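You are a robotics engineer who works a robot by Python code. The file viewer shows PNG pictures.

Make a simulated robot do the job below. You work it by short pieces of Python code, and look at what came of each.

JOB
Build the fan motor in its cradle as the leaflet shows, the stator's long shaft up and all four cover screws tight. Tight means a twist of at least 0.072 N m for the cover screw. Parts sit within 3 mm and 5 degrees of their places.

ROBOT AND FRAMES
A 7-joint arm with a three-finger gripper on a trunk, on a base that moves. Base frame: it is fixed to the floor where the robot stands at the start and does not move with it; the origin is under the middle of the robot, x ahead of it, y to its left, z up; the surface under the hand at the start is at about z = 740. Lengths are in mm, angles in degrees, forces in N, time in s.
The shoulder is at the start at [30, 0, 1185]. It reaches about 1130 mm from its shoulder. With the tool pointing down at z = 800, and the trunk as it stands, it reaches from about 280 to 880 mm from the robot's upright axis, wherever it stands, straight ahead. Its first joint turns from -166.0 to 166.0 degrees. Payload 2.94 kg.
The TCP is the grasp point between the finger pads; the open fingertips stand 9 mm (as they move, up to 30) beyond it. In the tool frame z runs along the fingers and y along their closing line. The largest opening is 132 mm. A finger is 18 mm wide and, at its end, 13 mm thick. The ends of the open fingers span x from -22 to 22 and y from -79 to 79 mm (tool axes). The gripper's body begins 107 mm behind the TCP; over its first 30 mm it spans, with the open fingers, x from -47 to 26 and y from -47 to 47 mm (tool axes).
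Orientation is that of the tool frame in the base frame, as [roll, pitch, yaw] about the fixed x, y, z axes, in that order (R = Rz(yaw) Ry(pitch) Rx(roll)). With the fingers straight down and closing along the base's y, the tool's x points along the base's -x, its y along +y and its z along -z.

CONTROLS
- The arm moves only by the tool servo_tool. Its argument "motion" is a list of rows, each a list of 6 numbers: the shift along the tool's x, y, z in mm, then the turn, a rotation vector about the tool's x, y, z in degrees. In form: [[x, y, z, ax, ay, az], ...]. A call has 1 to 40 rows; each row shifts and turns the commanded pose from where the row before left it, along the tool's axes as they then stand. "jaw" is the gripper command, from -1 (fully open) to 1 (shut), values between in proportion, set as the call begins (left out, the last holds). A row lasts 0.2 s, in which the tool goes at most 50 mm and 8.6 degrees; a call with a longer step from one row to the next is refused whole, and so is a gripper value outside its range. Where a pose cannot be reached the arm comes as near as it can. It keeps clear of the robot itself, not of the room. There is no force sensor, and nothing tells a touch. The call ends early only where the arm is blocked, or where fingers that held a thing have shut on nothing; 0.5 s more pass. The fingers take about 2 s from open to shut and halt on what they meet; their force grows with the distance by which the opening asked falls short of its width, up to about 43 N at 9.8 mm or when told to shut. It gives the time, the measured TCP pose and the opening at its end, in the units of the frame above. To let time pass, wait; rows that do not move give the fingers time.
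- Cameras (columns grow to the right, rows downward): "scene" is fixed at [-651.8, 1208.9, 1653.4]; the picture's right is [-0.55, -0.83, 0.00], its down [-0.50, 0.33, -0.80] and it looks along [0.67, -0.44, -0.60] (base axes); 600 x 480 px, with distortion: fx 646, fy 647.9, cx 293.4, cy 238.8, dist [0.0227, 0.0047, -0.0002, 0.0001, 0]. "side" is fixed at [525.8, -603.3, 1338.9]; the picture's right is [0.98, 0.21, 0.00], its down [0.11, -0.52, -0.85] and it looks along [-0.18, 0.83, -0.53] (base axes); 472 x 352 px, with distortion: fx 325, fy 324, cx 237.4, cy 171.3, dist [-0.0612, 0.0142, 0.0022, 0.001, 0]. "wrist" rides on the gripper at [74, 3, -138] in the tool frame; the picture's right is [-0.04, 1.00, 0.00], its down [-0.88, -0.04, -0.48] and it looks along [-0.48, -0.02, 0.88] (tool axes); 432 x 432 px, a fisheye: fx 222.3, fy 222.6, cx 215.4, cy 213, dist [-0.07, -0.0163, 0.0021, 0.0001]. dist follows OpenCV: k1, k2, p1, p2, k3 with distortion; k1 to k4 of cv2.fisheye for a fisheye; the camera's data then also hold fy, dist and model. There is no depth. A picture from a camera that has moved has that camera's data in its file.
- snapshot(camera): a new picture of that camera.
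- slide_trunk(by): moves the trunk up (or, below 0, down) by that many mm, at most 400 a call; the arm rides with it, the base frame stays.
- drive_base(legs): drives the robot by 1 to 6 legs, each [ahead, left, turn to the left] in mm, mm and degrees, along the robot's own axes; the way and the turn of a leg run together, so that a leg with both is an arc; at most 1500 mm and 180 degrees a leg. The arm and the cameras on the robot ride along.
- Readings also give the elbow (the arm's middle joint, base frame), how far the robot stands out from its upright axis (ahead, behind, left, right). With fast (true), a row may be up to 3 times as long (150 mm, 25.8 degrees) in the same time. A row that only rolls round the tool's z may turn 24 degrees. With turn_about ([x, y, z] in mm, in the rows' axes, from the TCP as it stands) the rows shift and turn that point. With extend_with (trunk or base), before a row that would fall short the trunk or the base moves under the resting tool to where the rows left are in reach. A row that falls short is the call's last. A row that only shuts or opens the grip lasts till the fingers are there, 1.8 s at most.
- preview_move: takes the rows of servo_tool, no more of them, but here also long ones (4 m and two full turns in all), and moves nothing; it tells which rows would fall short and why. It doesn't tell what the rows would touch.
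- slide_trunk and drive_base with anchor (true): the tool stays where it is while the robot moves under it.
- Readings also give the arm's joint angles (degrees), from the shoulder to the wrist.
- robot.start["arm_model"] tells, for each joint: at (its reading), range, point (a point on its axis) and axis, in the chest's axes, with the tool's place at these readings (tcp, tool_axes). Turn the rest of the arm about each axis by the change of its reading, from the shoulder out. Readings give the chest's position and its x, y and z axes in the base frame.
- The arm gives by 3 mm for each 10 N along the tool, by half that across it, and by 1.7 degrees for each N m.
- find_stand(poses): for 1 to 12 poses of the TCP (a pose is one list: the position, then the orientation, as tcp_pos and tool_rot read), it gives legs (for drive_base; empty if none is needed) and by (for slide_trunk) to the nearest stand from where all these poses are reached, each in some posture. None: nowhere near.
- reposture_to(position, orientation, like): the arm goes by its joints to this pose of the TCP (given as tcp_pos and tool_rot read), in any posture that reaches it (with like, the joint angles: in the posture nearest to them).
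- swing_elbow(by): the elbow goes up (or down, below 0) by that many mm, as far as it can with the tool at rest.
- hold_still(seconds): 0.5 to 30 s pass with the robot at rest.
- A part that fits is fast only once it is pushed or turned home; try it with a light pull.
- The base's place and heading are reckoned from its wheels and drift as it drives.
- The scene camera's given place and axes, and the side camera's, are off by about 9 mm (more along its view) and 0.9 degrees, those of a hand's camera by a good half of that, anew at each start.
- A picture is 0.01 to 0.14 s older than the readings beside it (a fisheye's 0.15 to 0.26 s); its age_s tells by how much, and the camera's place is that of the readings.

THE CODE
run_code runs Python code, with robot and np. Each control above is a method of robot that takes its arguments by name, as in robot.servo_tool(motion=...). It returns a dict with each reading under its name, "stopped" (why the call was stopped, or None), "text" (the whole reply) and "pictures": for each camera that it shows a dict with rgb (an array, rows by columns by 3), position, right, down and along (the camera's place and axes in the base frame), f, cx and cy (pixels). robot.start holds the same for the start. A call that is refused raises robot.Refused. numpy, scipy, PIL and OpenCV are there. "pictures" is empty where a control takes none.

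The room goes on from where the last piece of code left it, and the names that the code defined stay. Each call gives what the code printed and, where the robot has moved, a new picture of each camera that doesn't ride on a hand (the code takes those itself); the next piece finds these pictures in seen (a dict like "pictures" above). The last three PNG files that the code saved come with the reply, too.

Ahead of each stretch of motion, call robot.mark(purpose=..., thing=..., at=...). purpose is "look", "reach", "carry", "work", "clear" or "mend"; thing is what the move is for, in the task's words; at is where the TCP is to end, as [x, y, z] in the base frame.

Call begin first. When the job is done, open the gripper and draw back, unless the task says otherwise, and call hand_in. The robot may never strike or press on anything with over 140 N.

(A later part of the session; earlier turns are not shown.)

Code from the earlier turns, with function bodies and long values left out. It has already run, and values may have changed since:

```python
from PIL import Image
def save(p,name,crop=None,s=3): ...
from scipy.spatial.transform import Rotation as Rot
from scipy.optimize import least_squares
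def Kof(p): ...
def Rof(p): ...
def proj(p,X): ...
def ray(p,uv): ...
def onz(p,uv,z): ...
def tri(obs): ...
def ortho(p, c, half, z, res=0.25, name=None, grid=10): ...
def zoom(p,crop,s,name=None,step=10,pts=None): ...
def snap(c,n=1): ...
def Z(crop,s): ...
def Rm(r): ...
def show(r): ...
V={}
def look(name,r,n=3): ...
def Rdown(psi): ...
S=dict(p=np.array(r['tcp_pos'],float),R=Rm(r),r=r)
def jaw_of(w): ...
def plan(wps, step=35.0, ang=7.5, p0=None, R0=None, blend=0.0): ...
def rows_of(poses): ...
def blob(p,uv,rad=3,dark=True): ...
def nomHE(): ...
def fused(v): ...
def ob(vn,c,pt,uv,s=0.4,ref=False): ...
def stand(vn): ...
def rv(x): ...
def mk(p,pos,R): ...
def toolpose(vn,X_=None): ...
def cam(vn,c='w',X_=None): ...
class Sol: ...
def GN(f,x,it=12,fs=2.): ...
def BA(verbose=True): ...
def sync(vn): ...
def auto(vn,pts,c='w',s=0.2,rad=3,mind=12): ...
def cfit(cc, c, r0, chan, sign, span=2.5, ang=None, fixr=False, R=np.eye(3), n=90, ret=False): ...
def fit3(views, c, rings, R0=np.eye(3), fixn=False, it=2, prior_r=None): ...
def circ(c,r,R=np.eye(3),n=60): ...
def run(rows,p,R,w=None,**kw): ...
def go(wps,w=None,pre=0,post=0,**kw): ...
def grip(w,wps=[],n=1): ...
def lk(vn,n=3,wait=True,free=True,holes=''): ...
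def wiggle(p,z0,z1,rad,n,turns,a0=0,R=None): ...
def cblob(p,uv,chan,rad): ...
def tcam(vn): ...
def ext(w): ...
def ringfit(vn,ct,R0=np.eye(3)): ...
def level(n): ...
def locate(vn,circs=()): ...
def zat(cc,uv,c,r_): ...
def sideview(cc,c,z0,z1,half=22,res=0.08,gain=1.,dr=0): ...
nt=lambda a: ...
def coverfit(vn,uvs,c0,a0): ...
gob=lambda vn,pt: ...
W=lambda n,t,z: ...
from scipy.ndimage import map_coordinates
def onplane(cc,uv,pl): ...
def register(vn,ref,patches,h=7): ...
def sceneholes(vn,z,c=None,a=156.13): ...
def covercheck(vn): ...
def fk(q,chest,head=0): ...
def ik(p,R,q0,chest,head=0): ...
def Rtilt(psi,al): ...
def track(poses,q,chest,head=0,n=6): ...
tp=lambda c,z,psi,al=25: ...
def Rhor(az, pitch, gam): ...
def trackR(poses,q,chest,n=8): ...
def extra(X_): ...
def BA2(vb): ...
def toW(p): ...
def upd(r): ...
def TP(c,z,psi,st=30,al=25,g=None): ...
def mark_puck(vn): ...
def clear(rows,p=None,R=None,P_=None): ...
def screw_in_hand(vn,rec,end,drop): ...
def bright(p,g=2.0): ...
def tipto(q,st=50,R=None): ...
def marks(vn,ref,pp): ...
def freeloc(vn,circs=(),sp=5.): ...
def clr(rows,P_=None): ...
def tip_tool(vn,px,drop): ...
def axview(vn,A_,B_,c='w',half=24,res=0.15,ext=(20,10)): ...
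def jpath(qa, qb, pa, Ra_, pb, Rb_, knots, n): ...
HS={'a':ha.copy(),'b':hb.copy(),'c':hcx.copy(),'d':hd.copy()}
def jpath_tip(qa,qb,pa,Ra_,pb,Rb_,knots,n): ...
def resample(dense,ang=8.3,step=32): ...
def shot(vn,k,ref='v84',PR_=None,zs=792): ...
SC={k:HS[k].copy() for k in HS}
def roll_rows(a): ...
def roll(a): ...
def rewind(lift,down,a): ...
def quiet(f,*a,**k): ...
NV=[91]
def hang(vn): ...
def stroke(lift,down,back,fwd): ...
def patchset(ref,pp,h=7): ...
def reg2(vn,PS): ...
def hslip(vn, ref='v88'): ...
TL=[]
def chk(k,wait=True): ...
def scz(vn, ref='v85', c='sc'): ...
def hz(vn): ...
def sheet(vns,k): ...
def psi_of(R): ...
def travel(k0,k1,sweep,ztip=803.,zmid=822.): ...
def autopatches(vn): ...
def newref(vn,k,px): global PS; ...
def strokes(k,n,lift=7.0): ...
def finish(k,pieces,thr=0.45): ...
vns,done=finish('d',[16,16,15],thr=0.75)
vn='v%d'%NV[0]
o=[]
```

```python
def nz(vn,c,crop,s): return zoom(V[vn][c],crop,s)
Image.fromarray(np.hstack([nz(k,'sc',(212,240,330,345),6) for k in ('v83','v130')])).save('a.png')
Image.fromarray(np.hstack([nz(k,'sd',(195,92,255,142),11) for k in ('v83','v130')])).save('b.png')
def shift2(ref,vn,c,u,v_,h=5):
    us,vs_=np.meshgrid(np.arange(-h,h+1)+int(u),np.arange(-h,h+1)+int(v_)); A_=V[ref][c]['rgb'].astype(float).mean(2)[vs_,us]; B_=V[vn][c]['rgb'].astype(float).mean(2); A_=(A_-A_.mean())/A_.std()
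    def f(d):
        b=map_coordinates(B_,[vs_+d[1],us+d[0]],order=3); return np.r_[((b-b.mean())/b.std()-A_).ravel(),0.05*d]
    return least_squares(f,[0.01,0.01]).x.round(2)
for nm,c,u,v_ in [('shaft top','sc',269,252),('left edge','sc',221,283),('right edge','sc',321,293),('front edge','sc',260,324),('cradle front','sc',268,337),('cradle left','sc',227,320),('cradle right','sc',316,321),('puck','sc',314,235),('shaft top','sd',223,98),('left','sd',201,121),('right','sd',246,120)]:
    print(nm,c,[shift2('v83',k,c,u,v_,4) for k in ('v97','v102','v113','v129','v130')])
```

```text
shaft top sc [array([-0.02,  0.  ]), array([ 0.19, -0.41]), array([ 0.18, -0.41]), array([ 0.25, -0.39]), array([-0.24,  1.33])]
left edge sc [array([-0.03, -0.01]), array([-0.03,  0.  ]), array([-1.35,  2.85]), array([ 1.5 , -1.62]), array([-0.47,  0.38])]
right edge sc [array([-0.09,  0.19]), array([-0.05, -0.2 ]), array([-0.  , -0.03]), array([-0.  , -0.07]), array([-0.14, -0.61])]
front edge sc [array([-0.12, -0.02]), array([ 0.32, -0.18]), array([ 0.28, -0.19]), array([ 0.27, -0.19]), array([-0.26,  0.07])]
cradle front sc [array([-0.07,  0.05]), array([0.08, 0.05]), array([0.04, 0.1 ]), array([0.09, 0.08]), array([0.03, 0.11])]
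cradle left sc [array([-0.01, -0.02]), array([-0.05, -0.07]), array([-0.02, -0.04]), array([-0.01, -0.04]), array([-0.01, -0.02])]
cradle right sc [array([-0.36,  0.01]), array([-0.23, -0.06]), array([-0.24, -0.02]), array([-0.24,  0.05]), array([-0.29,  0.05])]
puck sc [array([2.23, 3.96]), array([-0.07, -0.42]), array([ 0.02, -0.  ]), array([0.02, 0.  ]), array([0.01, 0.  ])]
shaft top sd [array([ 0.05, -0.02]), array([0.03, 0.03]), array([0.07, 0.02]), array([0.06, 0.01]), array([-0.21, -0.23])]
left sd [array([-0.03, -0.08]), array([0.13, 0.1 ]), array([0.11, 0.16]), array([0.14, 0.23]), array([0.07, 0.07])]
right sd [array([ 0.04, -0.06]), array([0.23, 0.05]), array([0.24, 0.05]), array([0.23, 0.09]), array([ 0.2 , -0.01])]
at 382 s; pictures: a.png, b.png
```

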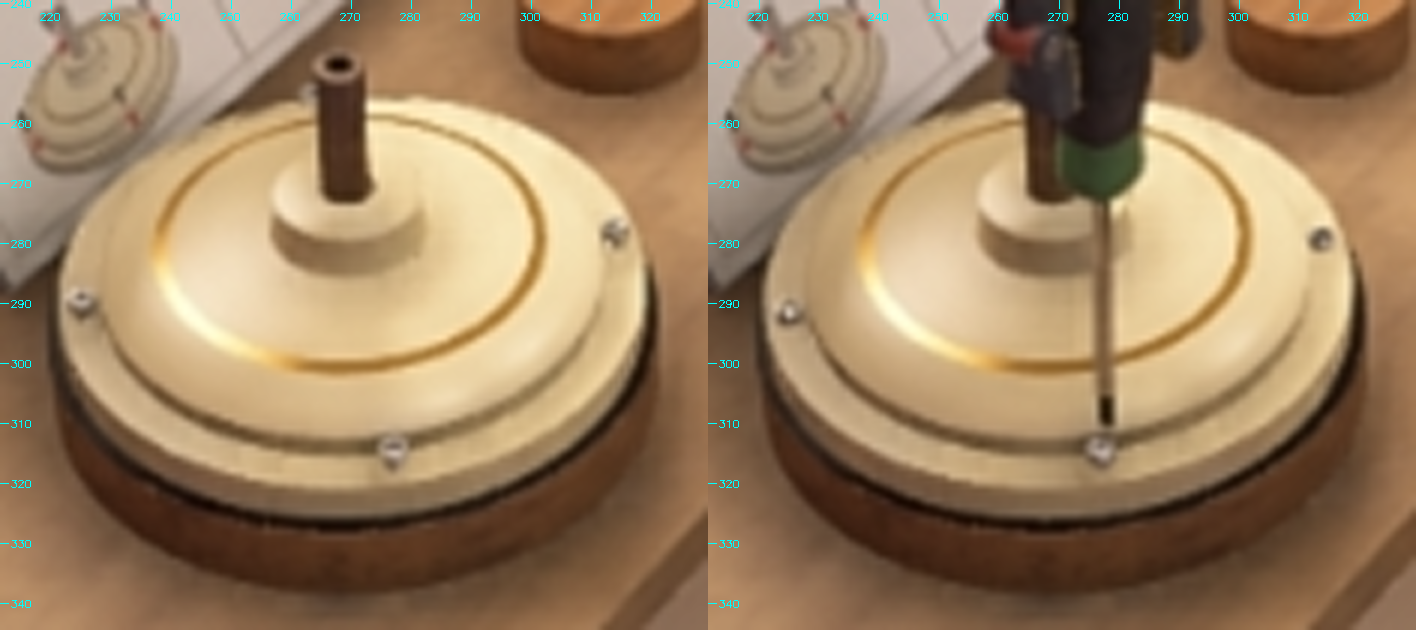

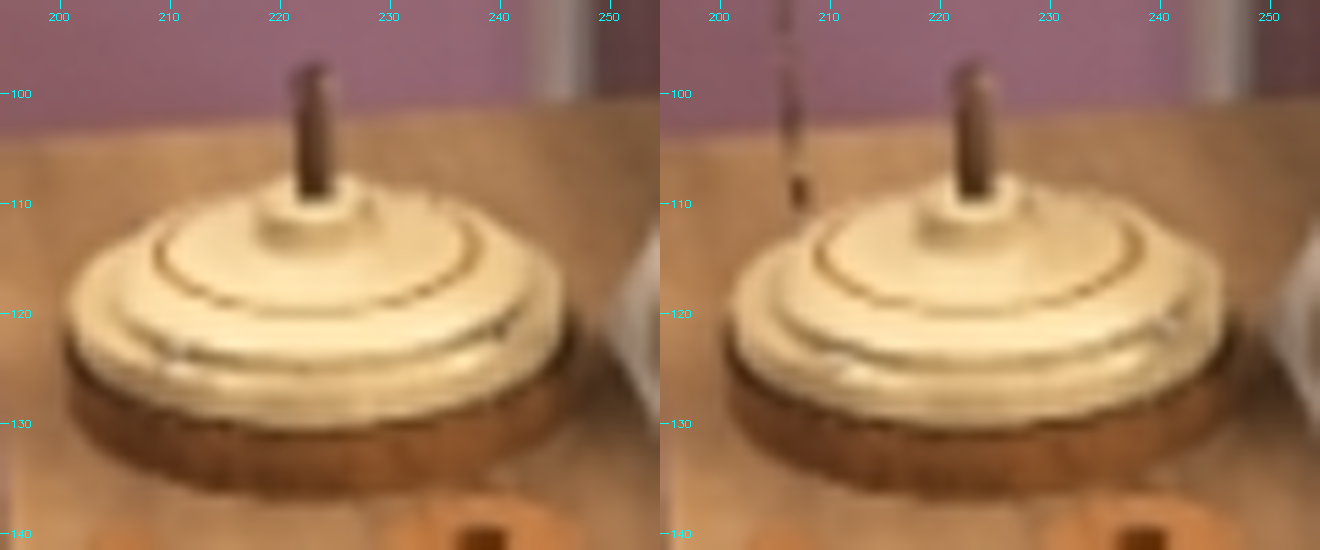

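```python
def green_edges(vn):
    im=V[vn]['w']['rgb'].astype(float); g=(im[:,:,1]-0.5*(im[:,:,0]+im[:,:,2]))/(im.sum(2)+20)
    col=g[:,208:216].mean(1); d=np.gradient(col)
    def pk(a,b,sg):
        w_=np.clip(sg*d[a:b],0,None)**2; return (w_@np.arange(a,b))/w_.sum()
    c2=np.gradient(0.5*(g[:,198:201].mean(1)+g[:,219:222].mean(1))); w_=np.clip(c2[209:222],0,None)**2
    row=np.gradient(g[182:185].mean(0)); wl=np.clip(row[195:206],0,None)**2; wr=np.clip(-row[218:229],0,None)**2
    row2=np.gradient(g[232:240].mean(0)); wl2=np.clip(row2[183:193],0,None)**2; wr2=np.clip(-row2[228:238],0,None)**2
    return np.round([pk(172,181,1),pk(181,190,-1),(w_@np.arange(209,222))/w_.sum(),pk(254,265,-1),0.5*((wl@np.arange(195,206))/wl.sum()+(wr@np.arange(218,229))/wr.sum()),0.5*((wl2@np.arange(183,193))/wl2.sum()+(wr2@np.arange(228,238))/wr2.sum())],2)
for k in ['v84','v85','v88','v97','v102','v103','v105','v113','v118','v129','v130']: print(k,green_edges(k))
Image.fromarray(np.hstack([zoom(V[k]['w'],(180,150,242,265),8) for k in ('v84','v102','v130')])).save('c.png')
a=np.hstack([zoom(V[k]['w'],(200,150,226,182),20,step=5,pts=proj(tcam(k),[[0,0,172.6],[-1,0,120],[-0.2,0,160]])) for k in ('v84','v102','v130')])
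Image.fromarray(a).save('a.png')
```

```text
v84 [177.18 184.75 214.42 258.28 211.59 209.82]
v85 [177.28 184.72 214.41 258.22 211.93 209.88]
v88 [177.34 184.73 214.44 258.99 211.93 210.08]
v97 [177.22 184.78 214.69 259.26 211.97 210.08]
v102 [177.28 185.02 215.93 259.49 211.45 210.06]
v103 [177.12 184.95 215.85 259.44 211.4  209.99]
v105 [177.48 185.05 215.68 259.   211.75 209.59]
v113 [177.82 185.12 215.6  258.96 211.76 209.45]
v118 [177.39 185.08 215.57 259.56 211.78 209.68]
v129 [178.16 185.13 215.85 259.16 212.07 209.91]
v130 [177.46 185.26 215.74 259.69 212.07 209.83]
at 382 s; pictures: c.png, a.png
```

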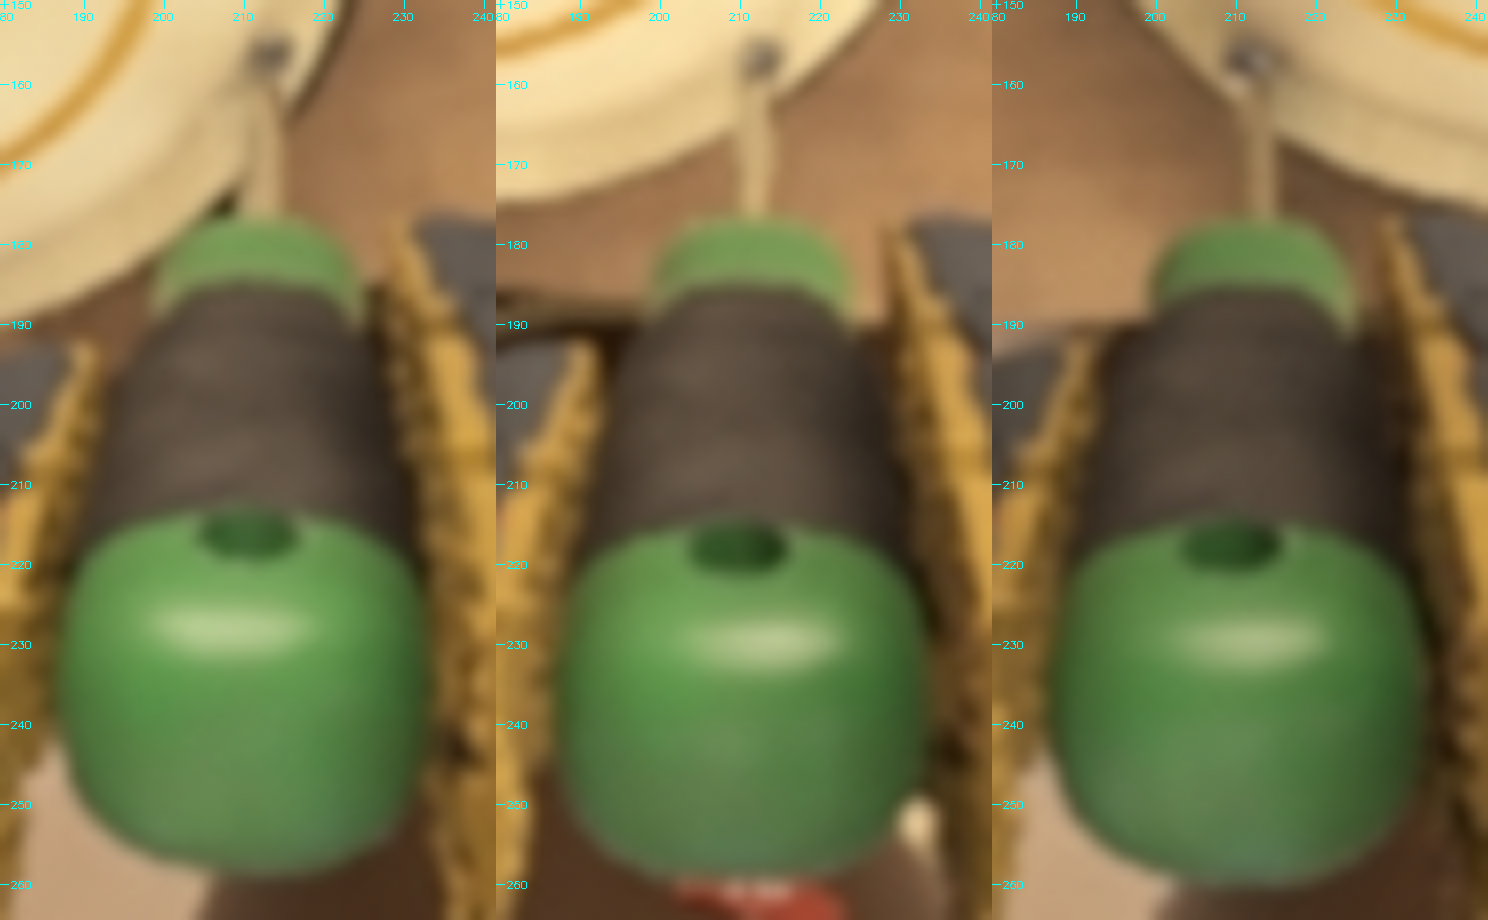

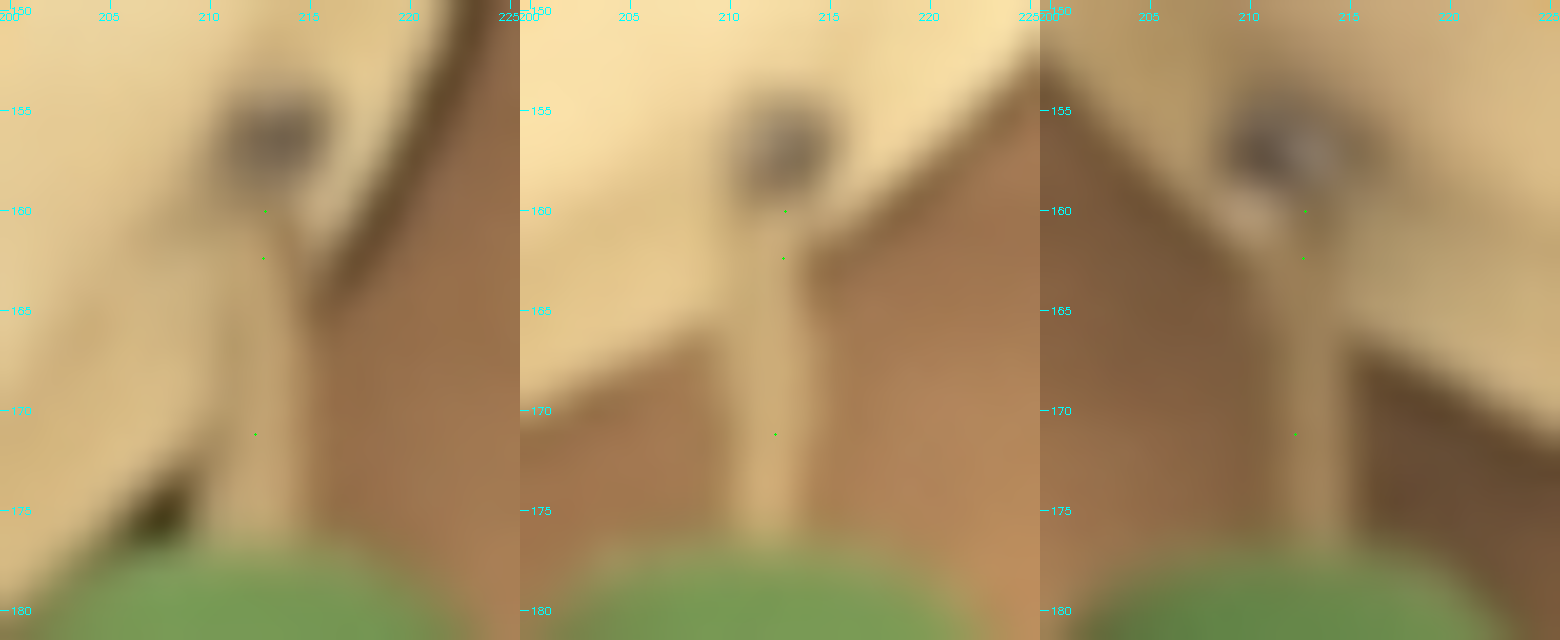

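```python
td=np.array([0.9,0.4,172.6]); tm=np.array([0.7,0.3,172.6])
p,R=newref('v130','c',(211.7,157.1))
e=p+R@td-SC['c']; print('scene right',e[:2]@[-0.55,-0.83])
d=np.r_[SC['c'][:2],792.0]-(p+R@tm); print(d)
robot.mark(purpose='work',thing='cover screw',at=[float(x) for x in S['p']+d-[0,0,6]])
q=S['p']+d
go([(q+[0,0,3.0],None,4)])
vn,t,lag,sl=chk('c')
Image.fromarray(shot(vn,'c',None)).save('a.png')
```

```text
18 screw [119.01 740.94 790.6 ] tip-screw [-0.33 -2.27 11.08]
scene right 2.062470243150219
[ 0.55  2.24 -9.68]
t 382.6 pos [113.5, 745.9, 968.3] rot [179.7, 0.0, 20.0] w 31.1 q [-32.8, -3.9, 29.0, 100.7, -0.2, 54.0, -166.9] stopped None
 rows 2 err [-0.86  0.89 -0.62] rot err [-0.28 -0.1  -0.25]
v131 tip-screw [ 0.43 -0.28] z 795.24 press -1.08 lag -0.20 (-0.25) J7 -166.9 slip -1.3 (0.85) w 31.1 n 18 rms 0.11
tip [119.44 740.66 795.24] minus screw [ 0.43 -0.28  3.24]
at 383 s; pictures: scene, side, a.png
```

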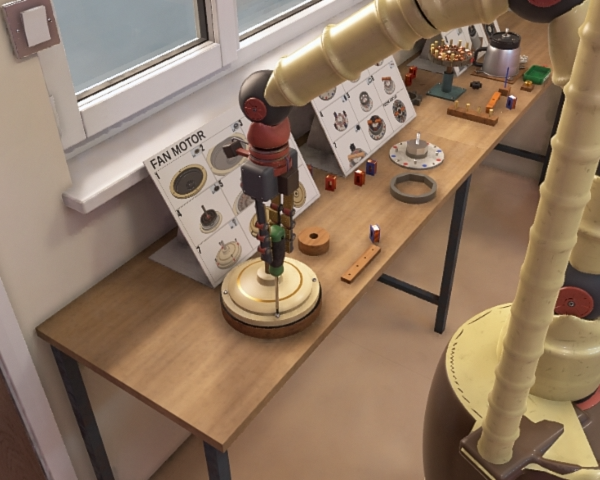

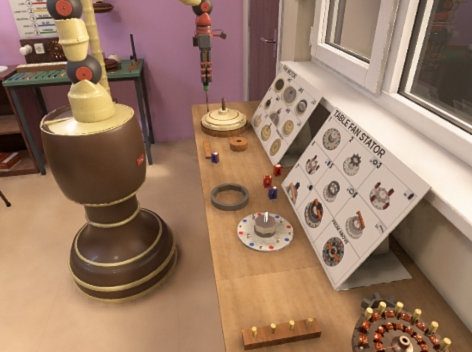

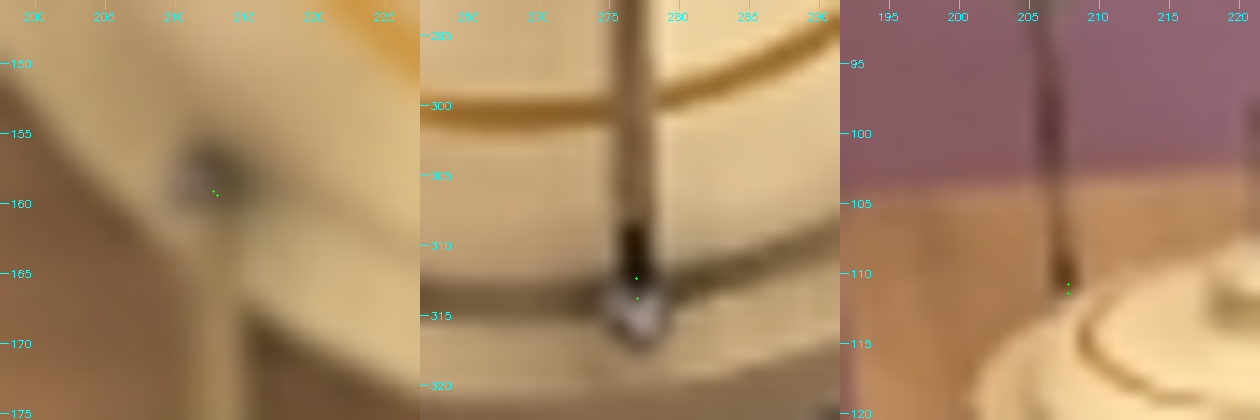

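```python
q=S['p']+[-0.2,0,0]
go([(q+[0,0,-4],None),(q+[0,0,-8.2],None)])
vn0,t,lag,sl=chk('c')
assert t[2]<793.2
quiet(roll,274); vn,t,lag,sl=chk('c'); print(S['mp'])
quiet(rewind,9.0,9.6,274); vn2,t,lag,sl=chk('c'); print(S['mp'])
sheet([vn0,vn,vn2],'c')
```

```text
t 383.8 pos [113.8, 746.0, 965.1] rot [179.8, 0.1, 20.0] w 31.7 q [-32.8, -3.6, 29.2, 100.7, -0.1, 53.6, -167.0] stopped None
 rows 2 err [-0.36  0.99  4.38] rot err [-0.22  0.03 -0.25]
v132 tip-screw [-0.43  0.18] z 792.24 press 4.12 lag -0.18 (-0.05) J7 -166.9 slip -1.4 (0.85) w 31.7 n 18 rms 0.11
v133 tip-screw [-1.02  0.92] z 791.14 press 3.02 lag 0.08 (0.15) J7 107.0 slip 13.8 (0.76) w 31.7 n 8 rms 0.33
[118.85 742.05 964.  ]
v134 tip-screw [-0.08  0.22] z 790.69 press 3.17 lag -0.04 (-0.05) J7 -166.7 slip -1.2 (0.86) w 31.3 n 18 rms 0.10
[119.05 742.35 964.  ]
at 391 s; pictures: scene, side, a.png
```

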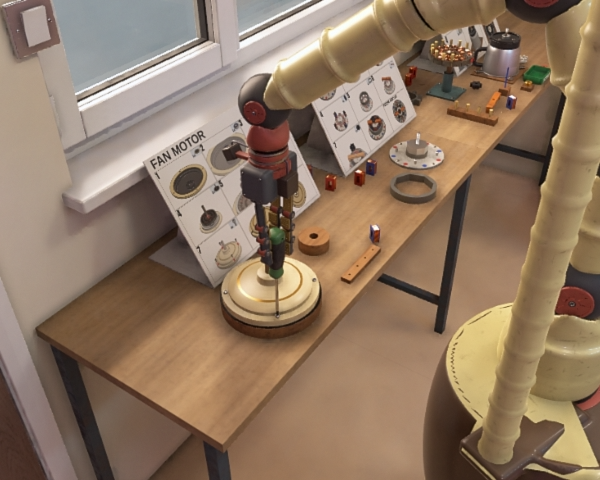

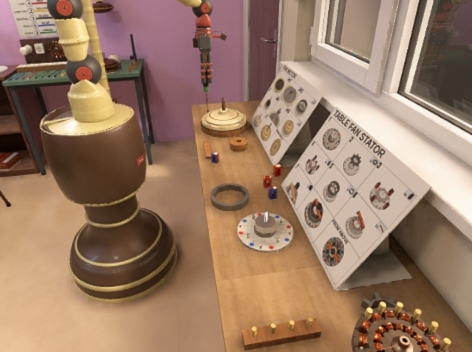

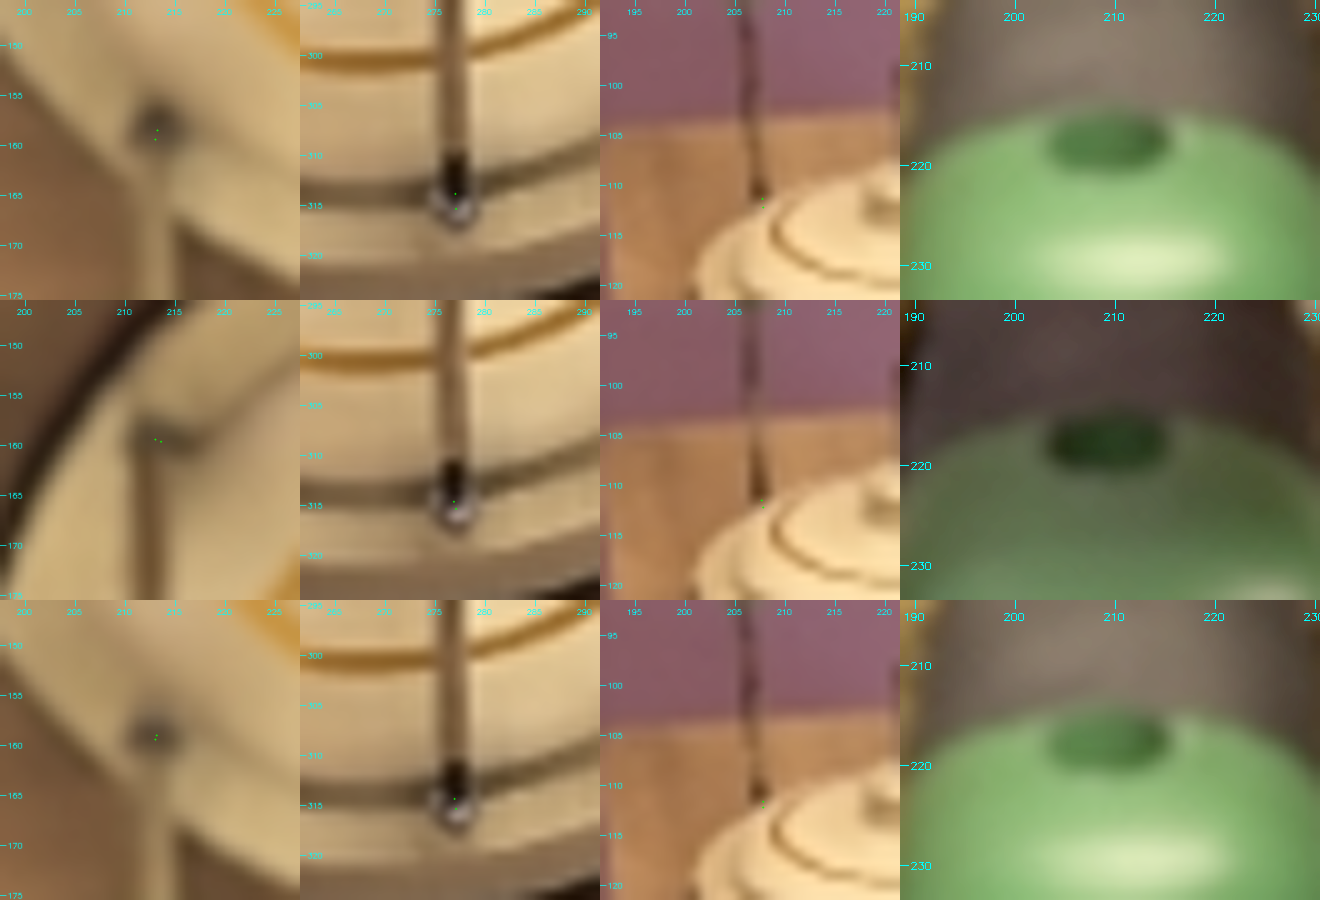

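```python
def cycle(k,n,lift=9.0):
    vns=[]; zprev=TL[-1][2][2]
    for i in range(n):
        rows=roll_rows(274)+[[0,0,-lift,0,0,0]]+roll_rows(-274)+[[0,0,lift+0.6,0,0,0]]
        quiet(run,rows,S['p']-[0,0,0.6],S['R']); vn,t,lag,sl=chk(k); vns.append(vn)
        if not 0.2<zprev-t[2]<1.1: print('odd'); sheet(vns[-3:],k); return False
        zprev=t[2]
    sheet(vns[-3:],k); return True
ok=cycle('c',5)
```

```text
v135 tip-screw [-0.14  0.17] z 790.02 press 3.10 lag -0.23 (-0.25) J7 -166.9 slip -1.3 (0.85) w 31.3 n 18 rms 0.11
v136 tip-screw [-0.2   0.21] z 789.38 press 3.06 lag -0.25 (-0.25) J7 -166.7 slip -1.3 (0.85) w 31.3 n 18 rms 0.12
v137 tip-screw [-0.04  0.21] z 788.78 press 3.06 lag -0.09 (-0.05) J7 -167.1 slip -1.2 (0.84) w 31.3 n 18 rms 0.10
v138 tip-screw [-0.07  0.29] z 788.40 press 3.28 lag -0.09 (-0.05) J7 -166.7 slip -1.6 (0.85) w 31.3 n 18 rms 0.11
v139 tip-screw [0.27 0.1 ] z 787.57 press 3.05 lag -0.20 (-0.05) J7 -167.0 slip -1.2 (0.85) w 31.3 n 18 rms 0.11
at 422 s; pictures: scene, side, a.png
```

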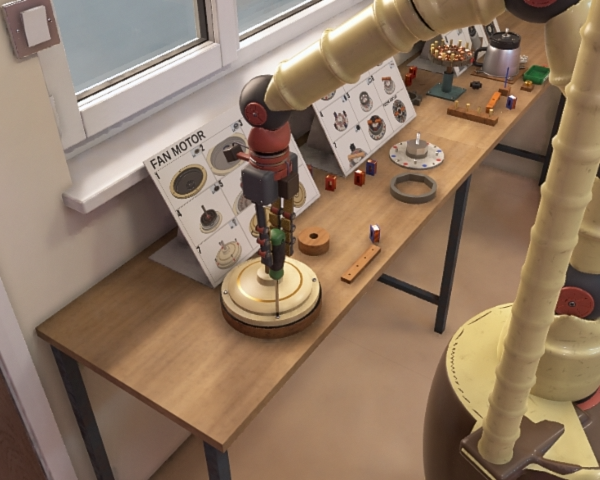

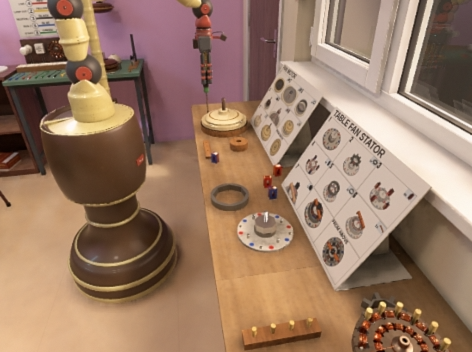

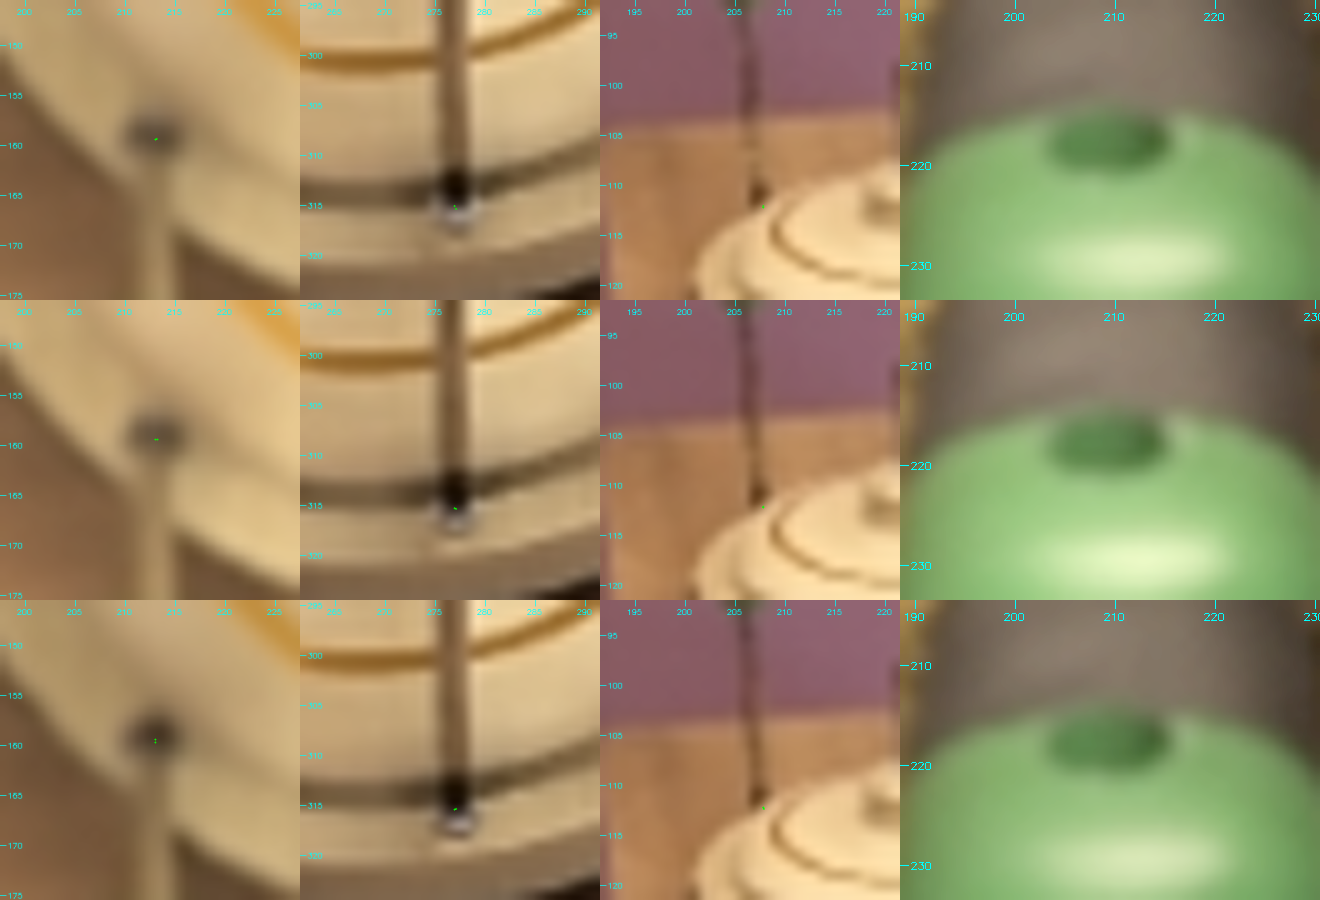

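```python
def finish(k,pieces,thr=0.6):
    vns=[]; zp=None
    for i,a in enumerate(pieces):
        if i==0 and a>100: quiet(run,[[0,0,1.0,0,0,8]]+roll_rows(a-8),S['p']-[0,0,1.0],S['R']@rv([0,0,a]))
        else: quiet(roll,a)
        l1=np.degrees(Rot.from_matrix(S['mR']@S['R'].T).as_rotvec())[2]; z1=S['mp'][2]
        vn,t,lag,sl=chk(k); vns.append(vn)
        lag2=0.5*(l1+np.degrees(Rot.from_matrix(S['mR']@S['R'].T).as_rotvec())[2]); z=0.5*(z1+S['mp'][2])
        print('    read z',z1,S['mp'][2],'lag',round(lag2,2))
        if 0.5*(lag2+lag)>thr or (zp is not None and z>zp+1.5): return vns,True
        zp=z
    return vns,False
vns,done=finish('c',[176,48,40,24,24,24]); sheet(vns[-3:],'c'); print(done)
```

```text
v140 tip-screw [-2.55  0.77] z 788.09 press 4.56 lag -0.31 (-0.35) J7 9.3 slip 13.9 (0.74) w 31.3 n 9 rms 0.41
    read z 961.1 961.1 lag -0.35
v141 tip-screw [-1.22  2.58] z 789.75 press 6.24 lag -0.04 (0.05) J7 57.3 slip -1.5 (0.88) w 31.3 n 4 rms 0.55
    read z 961.0 959.4 lag 0.05
v142 tip-screw [0.82 0.87] z 785.65 press 2.14 lag 0.53 (0.55) J7 96.7 slip -2.2 (0.80) w 31.3 n 6 rms 0.33
    read z 959.4 959.4 lag 0.7
True
at 428 s; pictures: scene, side, a.png
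```

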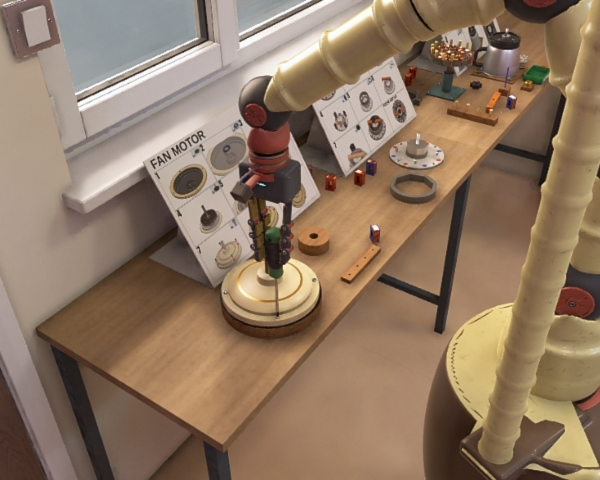

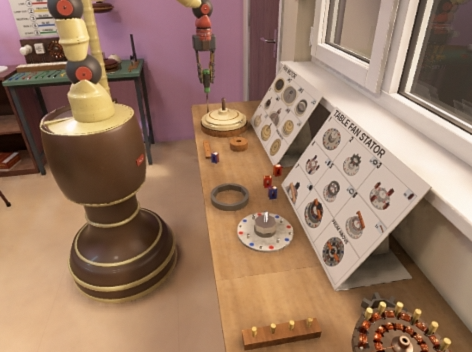

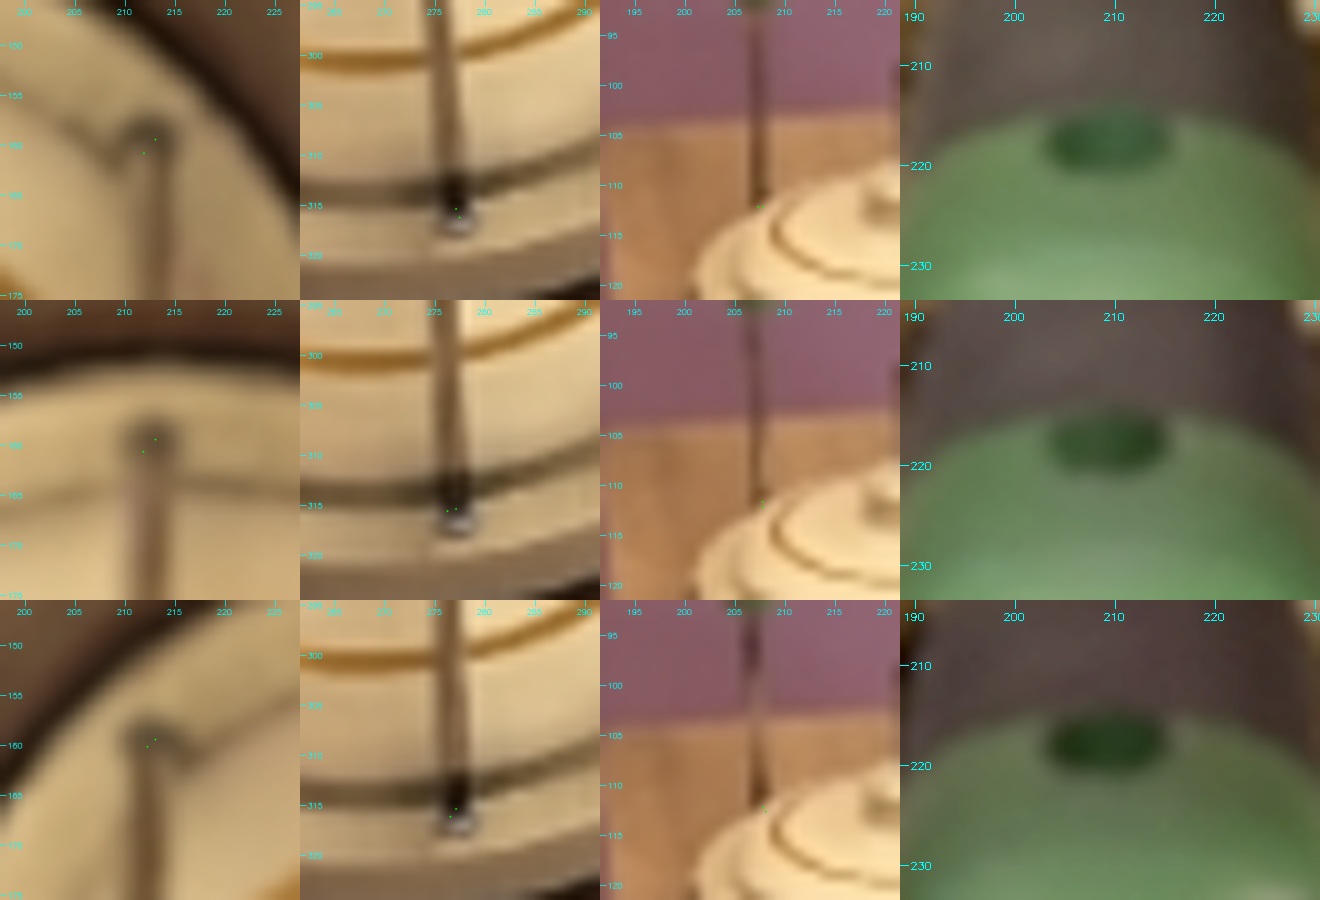

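```python
vns,done=finish('c',[12])
def liftoff(h=20):
    r=run([[0,0,0,0,0,-3.0],[0,0,-7,0,0,0],[0,0,-(h-7),0,0,0]],S['p']+[0,0,h],S['R']@rv([0,0,-3.0]))
    return S['mp'][2]-S['p'][2]
if done:
    robot.mark(purpose='mend',thing='cover screw',at=[float(x) for x in HS['d']+[0,0,176]])
    dz=liftoff(); print(dz)
    if dz>-3.5:
        SC['d']=HS['d']+[0.6,-0.3,0]
        travel('c','d',-90,ztip=798.,zmid=818.)
        vn='v%d'%NV[0]; NV[0]+=1; lk(vn,free=False); SC['d']=HS['d'].copy()
        Image.fromarray(shot(vn,'d',None,None,787.5)).save('a.png'); save(V[vn]['w'],'b.png',s=2.5); print(green_edges(vn),green_edges('v130'))
```

```text
v143 tip-screw [1.06 0.92] z 786.83 press 3.31 lag 0.84 (0.85) J7 108.5 slip 13.8 (0.76) w 31.3 n 7 rms 0.46
    read z 959.4 959.4 lag 0.9
t 429.8 pos [113.6, 745.9, 975.6] rot [-179.9, 0.4, 106.9] w 31.3 q [-33.0, -3.5, 27.5, 101.1, -0.5, 54.8, 106.6] stopped None
 rows 3 err [-0.56  0.89 -0.52] rot err [-0.41 -0.02 -0.35]
-0.5182668872163276
13 psi 107.24587636626823 377.7352379579107 clear 61.79447018959932 78.73447208660122
t 432.9 pos [234.8, 790.8, 970.0] rot [179.9, -0.2, 17.4] w 31.3 q [-30.1, 13.5, 23.5, 82.7, -0.2, 59.9, -166.9] stopped None
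 rows 13 err [ 0.69  0.61 -0.6 ] rot err [-0.03 -0.22 -0.34]
t 433.4 pos [234.9, 790.7, 969.8] rot [179.9, -0.2, 17.4] w 31.3 q [-30.1, 13.5, 23.5, 82.7, -0.1, 59.8, -166.9] stopped None
v144 pose [239.25 786.25 969.21] [179.87  -0.2   17.34] minus cmd [ 0.25 -0.08 -1.39]
tip [240.93 785.93 796.62] minus screw [ 1.77 -0.63  9.12]
[177.7  185.3  215.74 259.74 211.63 209.81] [177.46 185.26 215.74 259.69 212.07 209.83]
at 433 s; pictures: scene, side, a.png, b.png
```

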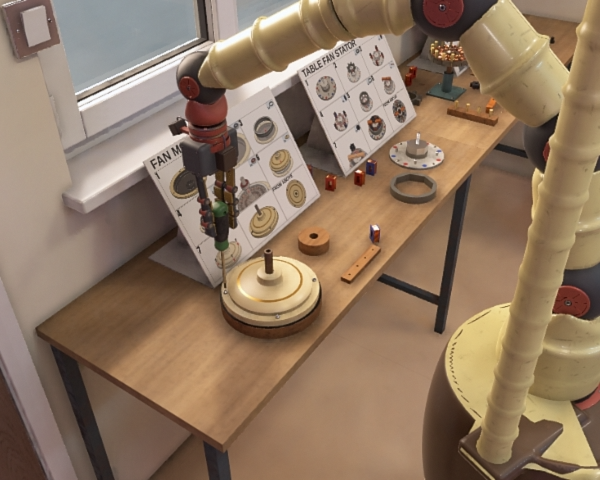

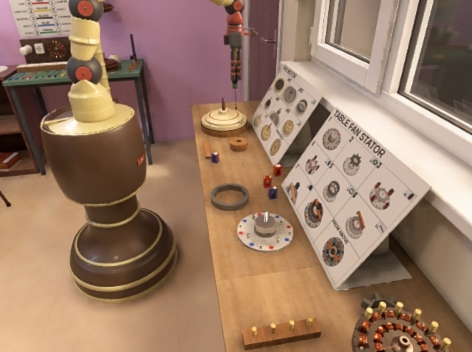

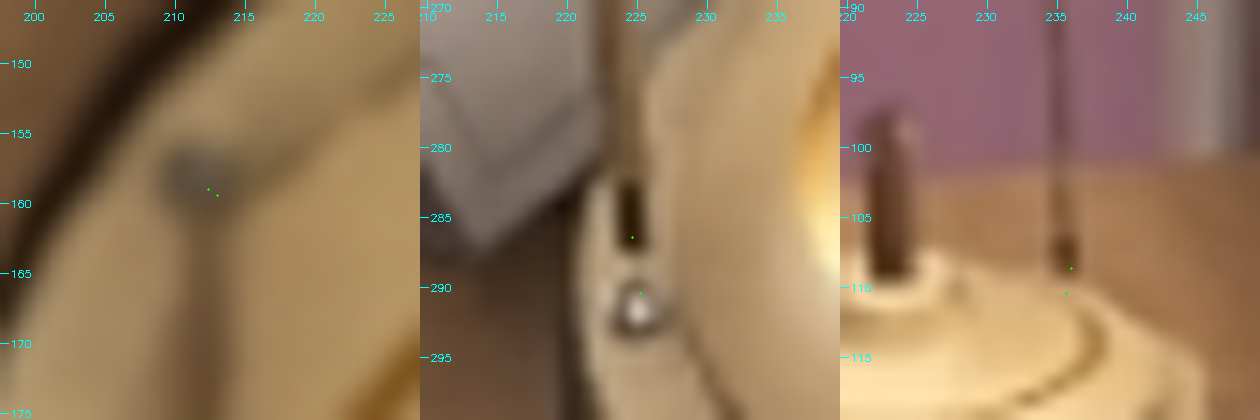

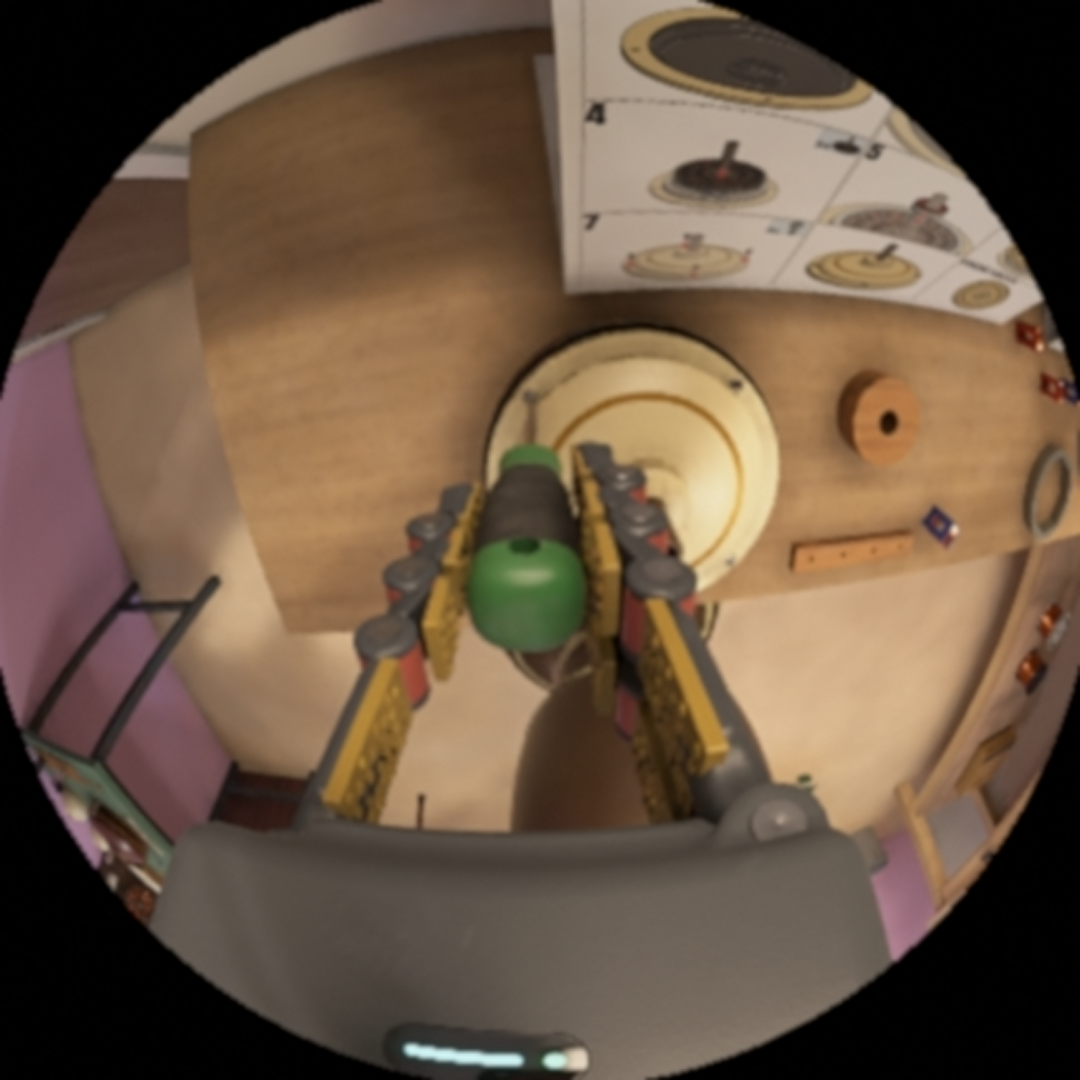

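```python
td=np.array([0.7,-0.3,172.6]); tm=td.copy()
PS=autopatches('v144'); SC['d']=onz(cam('v144'),np.array([211.8,158.4]),786.5); p,R=toolpose('v144'); print(p+R@td-SC['d'])
R1=S['R']@rv([0,0,31]); 
d=np.r_[SC['d'][:2],787.0]-(p+R@rv([0,0,31])@td); print(d)
q=S['p']+d
go([(q+[0,0,3.5],R1),(q+[0,0,0],None),(q+[0,0,-3.6],None)],ang=8)
vn,t,lag,sl=chk('d'); vns=[vn]
if t[2]<788.6:
    v2,done=finish('d',[8]); vns+=v2
sheet(vns,'d')
```

```text
[ 0.85 -1.08 10.11]
[-1.02  1.44 -9.62]
t 434.8 pos [232.3, 792.5, 959.7] rot [179.9, -0.4, -13.4] w 31.3 q [-30.5, 13.9, 24.0, 82.9, -0.5, 58.8, -135.5] stopped None
 rows 6 err [-0.79  0.87  2.32] rot err [-0.19 -0.37 -0.14]
v145 tip-screw [-0.18 -0.1 ] z 786.74 press 1.95 lag -0.24 (-0.14) J7 -135.6 slip -2.6 (0.68) w 31.3 n 16 rms 0.12
v146 tip-screw [-0.02 -0.2 ] z 786.58 press 1.79 lag 0.25 (0.26) J7 -127.9 slip -2.8 (0.65) w 31.3 n 16 rms 0.14
    read z 959.8 959.7 lag 0.41
at 436 s; pictures: scene, side, a.png
```

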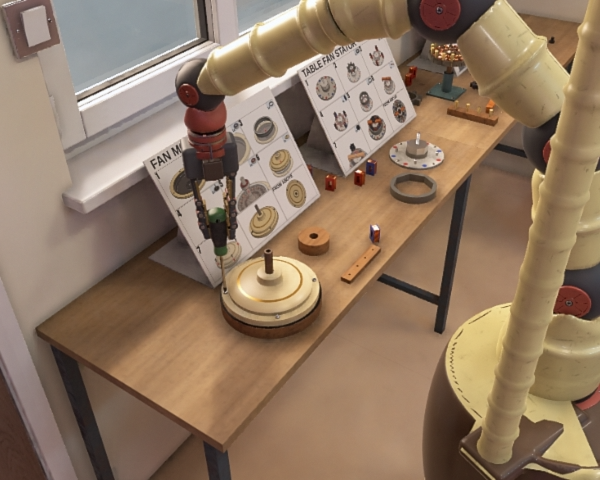

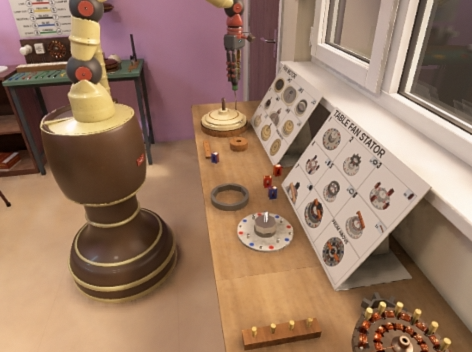

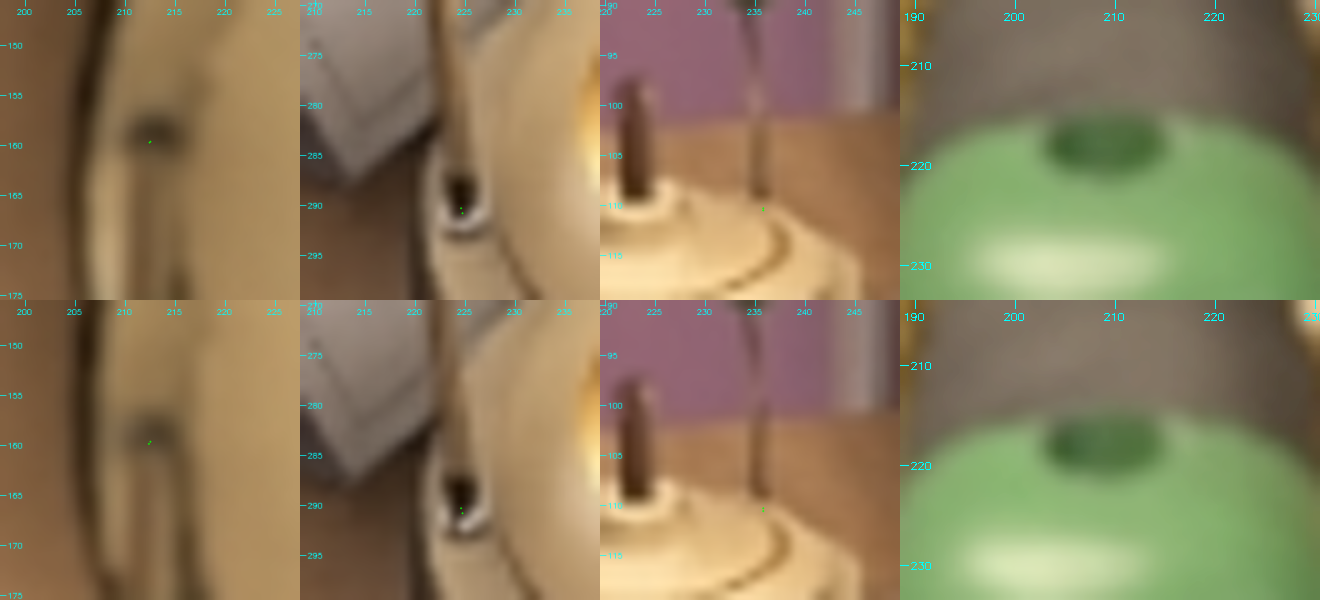

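```python
quiet(run,[[0,0,0.8,0,0,8]],S['p']-[0,0,0.8],S['R']@rv([0,0,8])); vn,t,lag,sl=chk('d')
if lag>0.35:
    robot.mark(purpose='carry',thing='screwdriver',at=[float(x) for x in HS['a']+[0,0,180]])
    dz=liftoff(); print(dz)
    if dz>-3.5:
        SC['a']=HS['a']+[0.3,-0.5,0]
        travel('d','a',-90,ztip=803.,zmid=820.)
        vn='v%d'%NV[0]; NV[0]+=1; lk(vn,free=False); SC['a']=HS['a'].copy()
        Image.fromarray(shot(vn,'a',None)).save('a.png'); save(V[vn]['w'],'b.png',s=2.5); print(green_edges(vn),green_edges('v144'))
```

```text
v147 tip-screw [-0.02 -0.3 ] z 786.41 press 2.42 lag 0.26 (0.26) J7 -120.1 slip 13.9 (0.69) w 31.3 n 16 rms 0.15
at 438 s; pictures: scene, side
```

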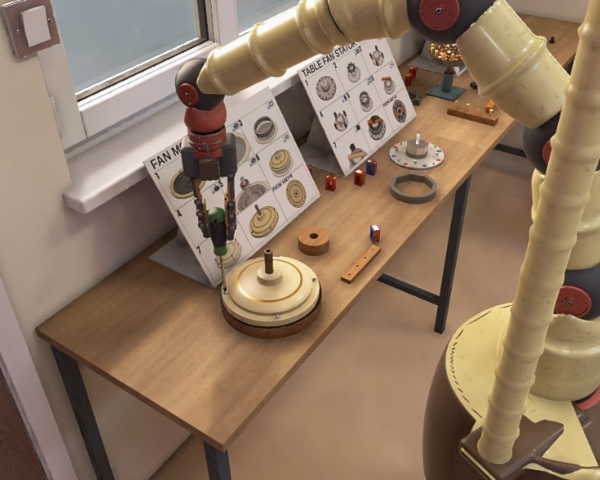

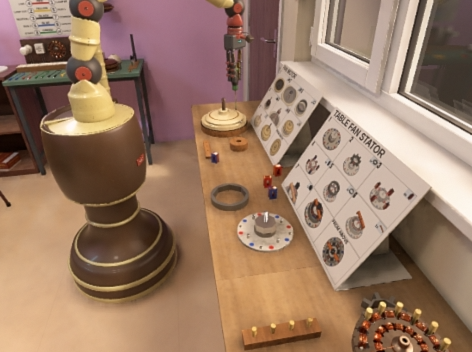

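```python
vns,done=finish('d',[16],thr=0.45)
if done:
    robot.mark(purpose='carry',thing='screwdriver',at=[float(x) for x in HS['a']+[0,0,180]])
    dz=liftoff(); print(dz)
    if dz>-3.5:
        SC['a']=HS['a']+[0.3,-0.5,0]
        travel('d','a',-90,ztip=803.,zmid=820.)
        vn='v%d'%NV[0]; NV[0]+=1; lk(vn,free=False); SC['a']=HS['a'].copy()
        Image.fromarray(shot(vn,'a',None)).save('a.png'); save(V[vn]['w'],'b.png',s=2.5); print(green_edges(vn),green_edges('v144'))
else: sheet(['v147']+vns,'d')
```

```text
v148 tip-screw [-0.08 -0.55] z 785.96 press 1.97 lag 0.67 (0.76) J7 -104.7 slip 13.9 (0.77) w 31.3 n 15 rms 0.18
    read z 959.6 959.6 lag 0.91
t 439.8 pos [232.3, 792.8, 977.6] rot [179.9, -0.3, -42.6] w 31.3 q [-30.4, 13.4, 23.2, 82.4, -0.3, 60.9, -106.6] stopped None
 rows 3 err [-0.79  1.17  1.02] rot err [-0.28 -0.15 -0.34]
1.0155347543048947
8 psi 317.7352379579107 365.6077151961423 clear 62.80940813152273 81.55608425631422
t 441.9 pos [278.1, 669.7, 975.3] rot [179.7, 0.0, 5.5] w 31.3 q [-17.9, 12.1, 23.6, 83.9, -0.3, 60.1, -167.1] stopped None
 rows 8 err [-0.96  0.33 -0.3 ] rot err [-0.3  -0.03 -0.11]
t 442.4 pos [278.5, 669.6, 975.0] rot [179.7, -0.1, 5.5] w 31.3 q [-17.9, 12.2, 23.6, 83.8, -0.3, 60.1, -167.1] stopped None
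v149 pose [283.47 665.77 974.79] [179.68  -0.09   5.38] minus cmd [-0.37  0.3  -0.81]
tip [284.5  665.21 802.19] minus screw [ 0.29 -1.13 10.19]
[177.79 185.19 215.89 259.71 211.48 209.29] [177.7  185.3  215.74 259.74 211.63 209.81]
at 442 s; pictures: scene, side, a.png, b.png
```

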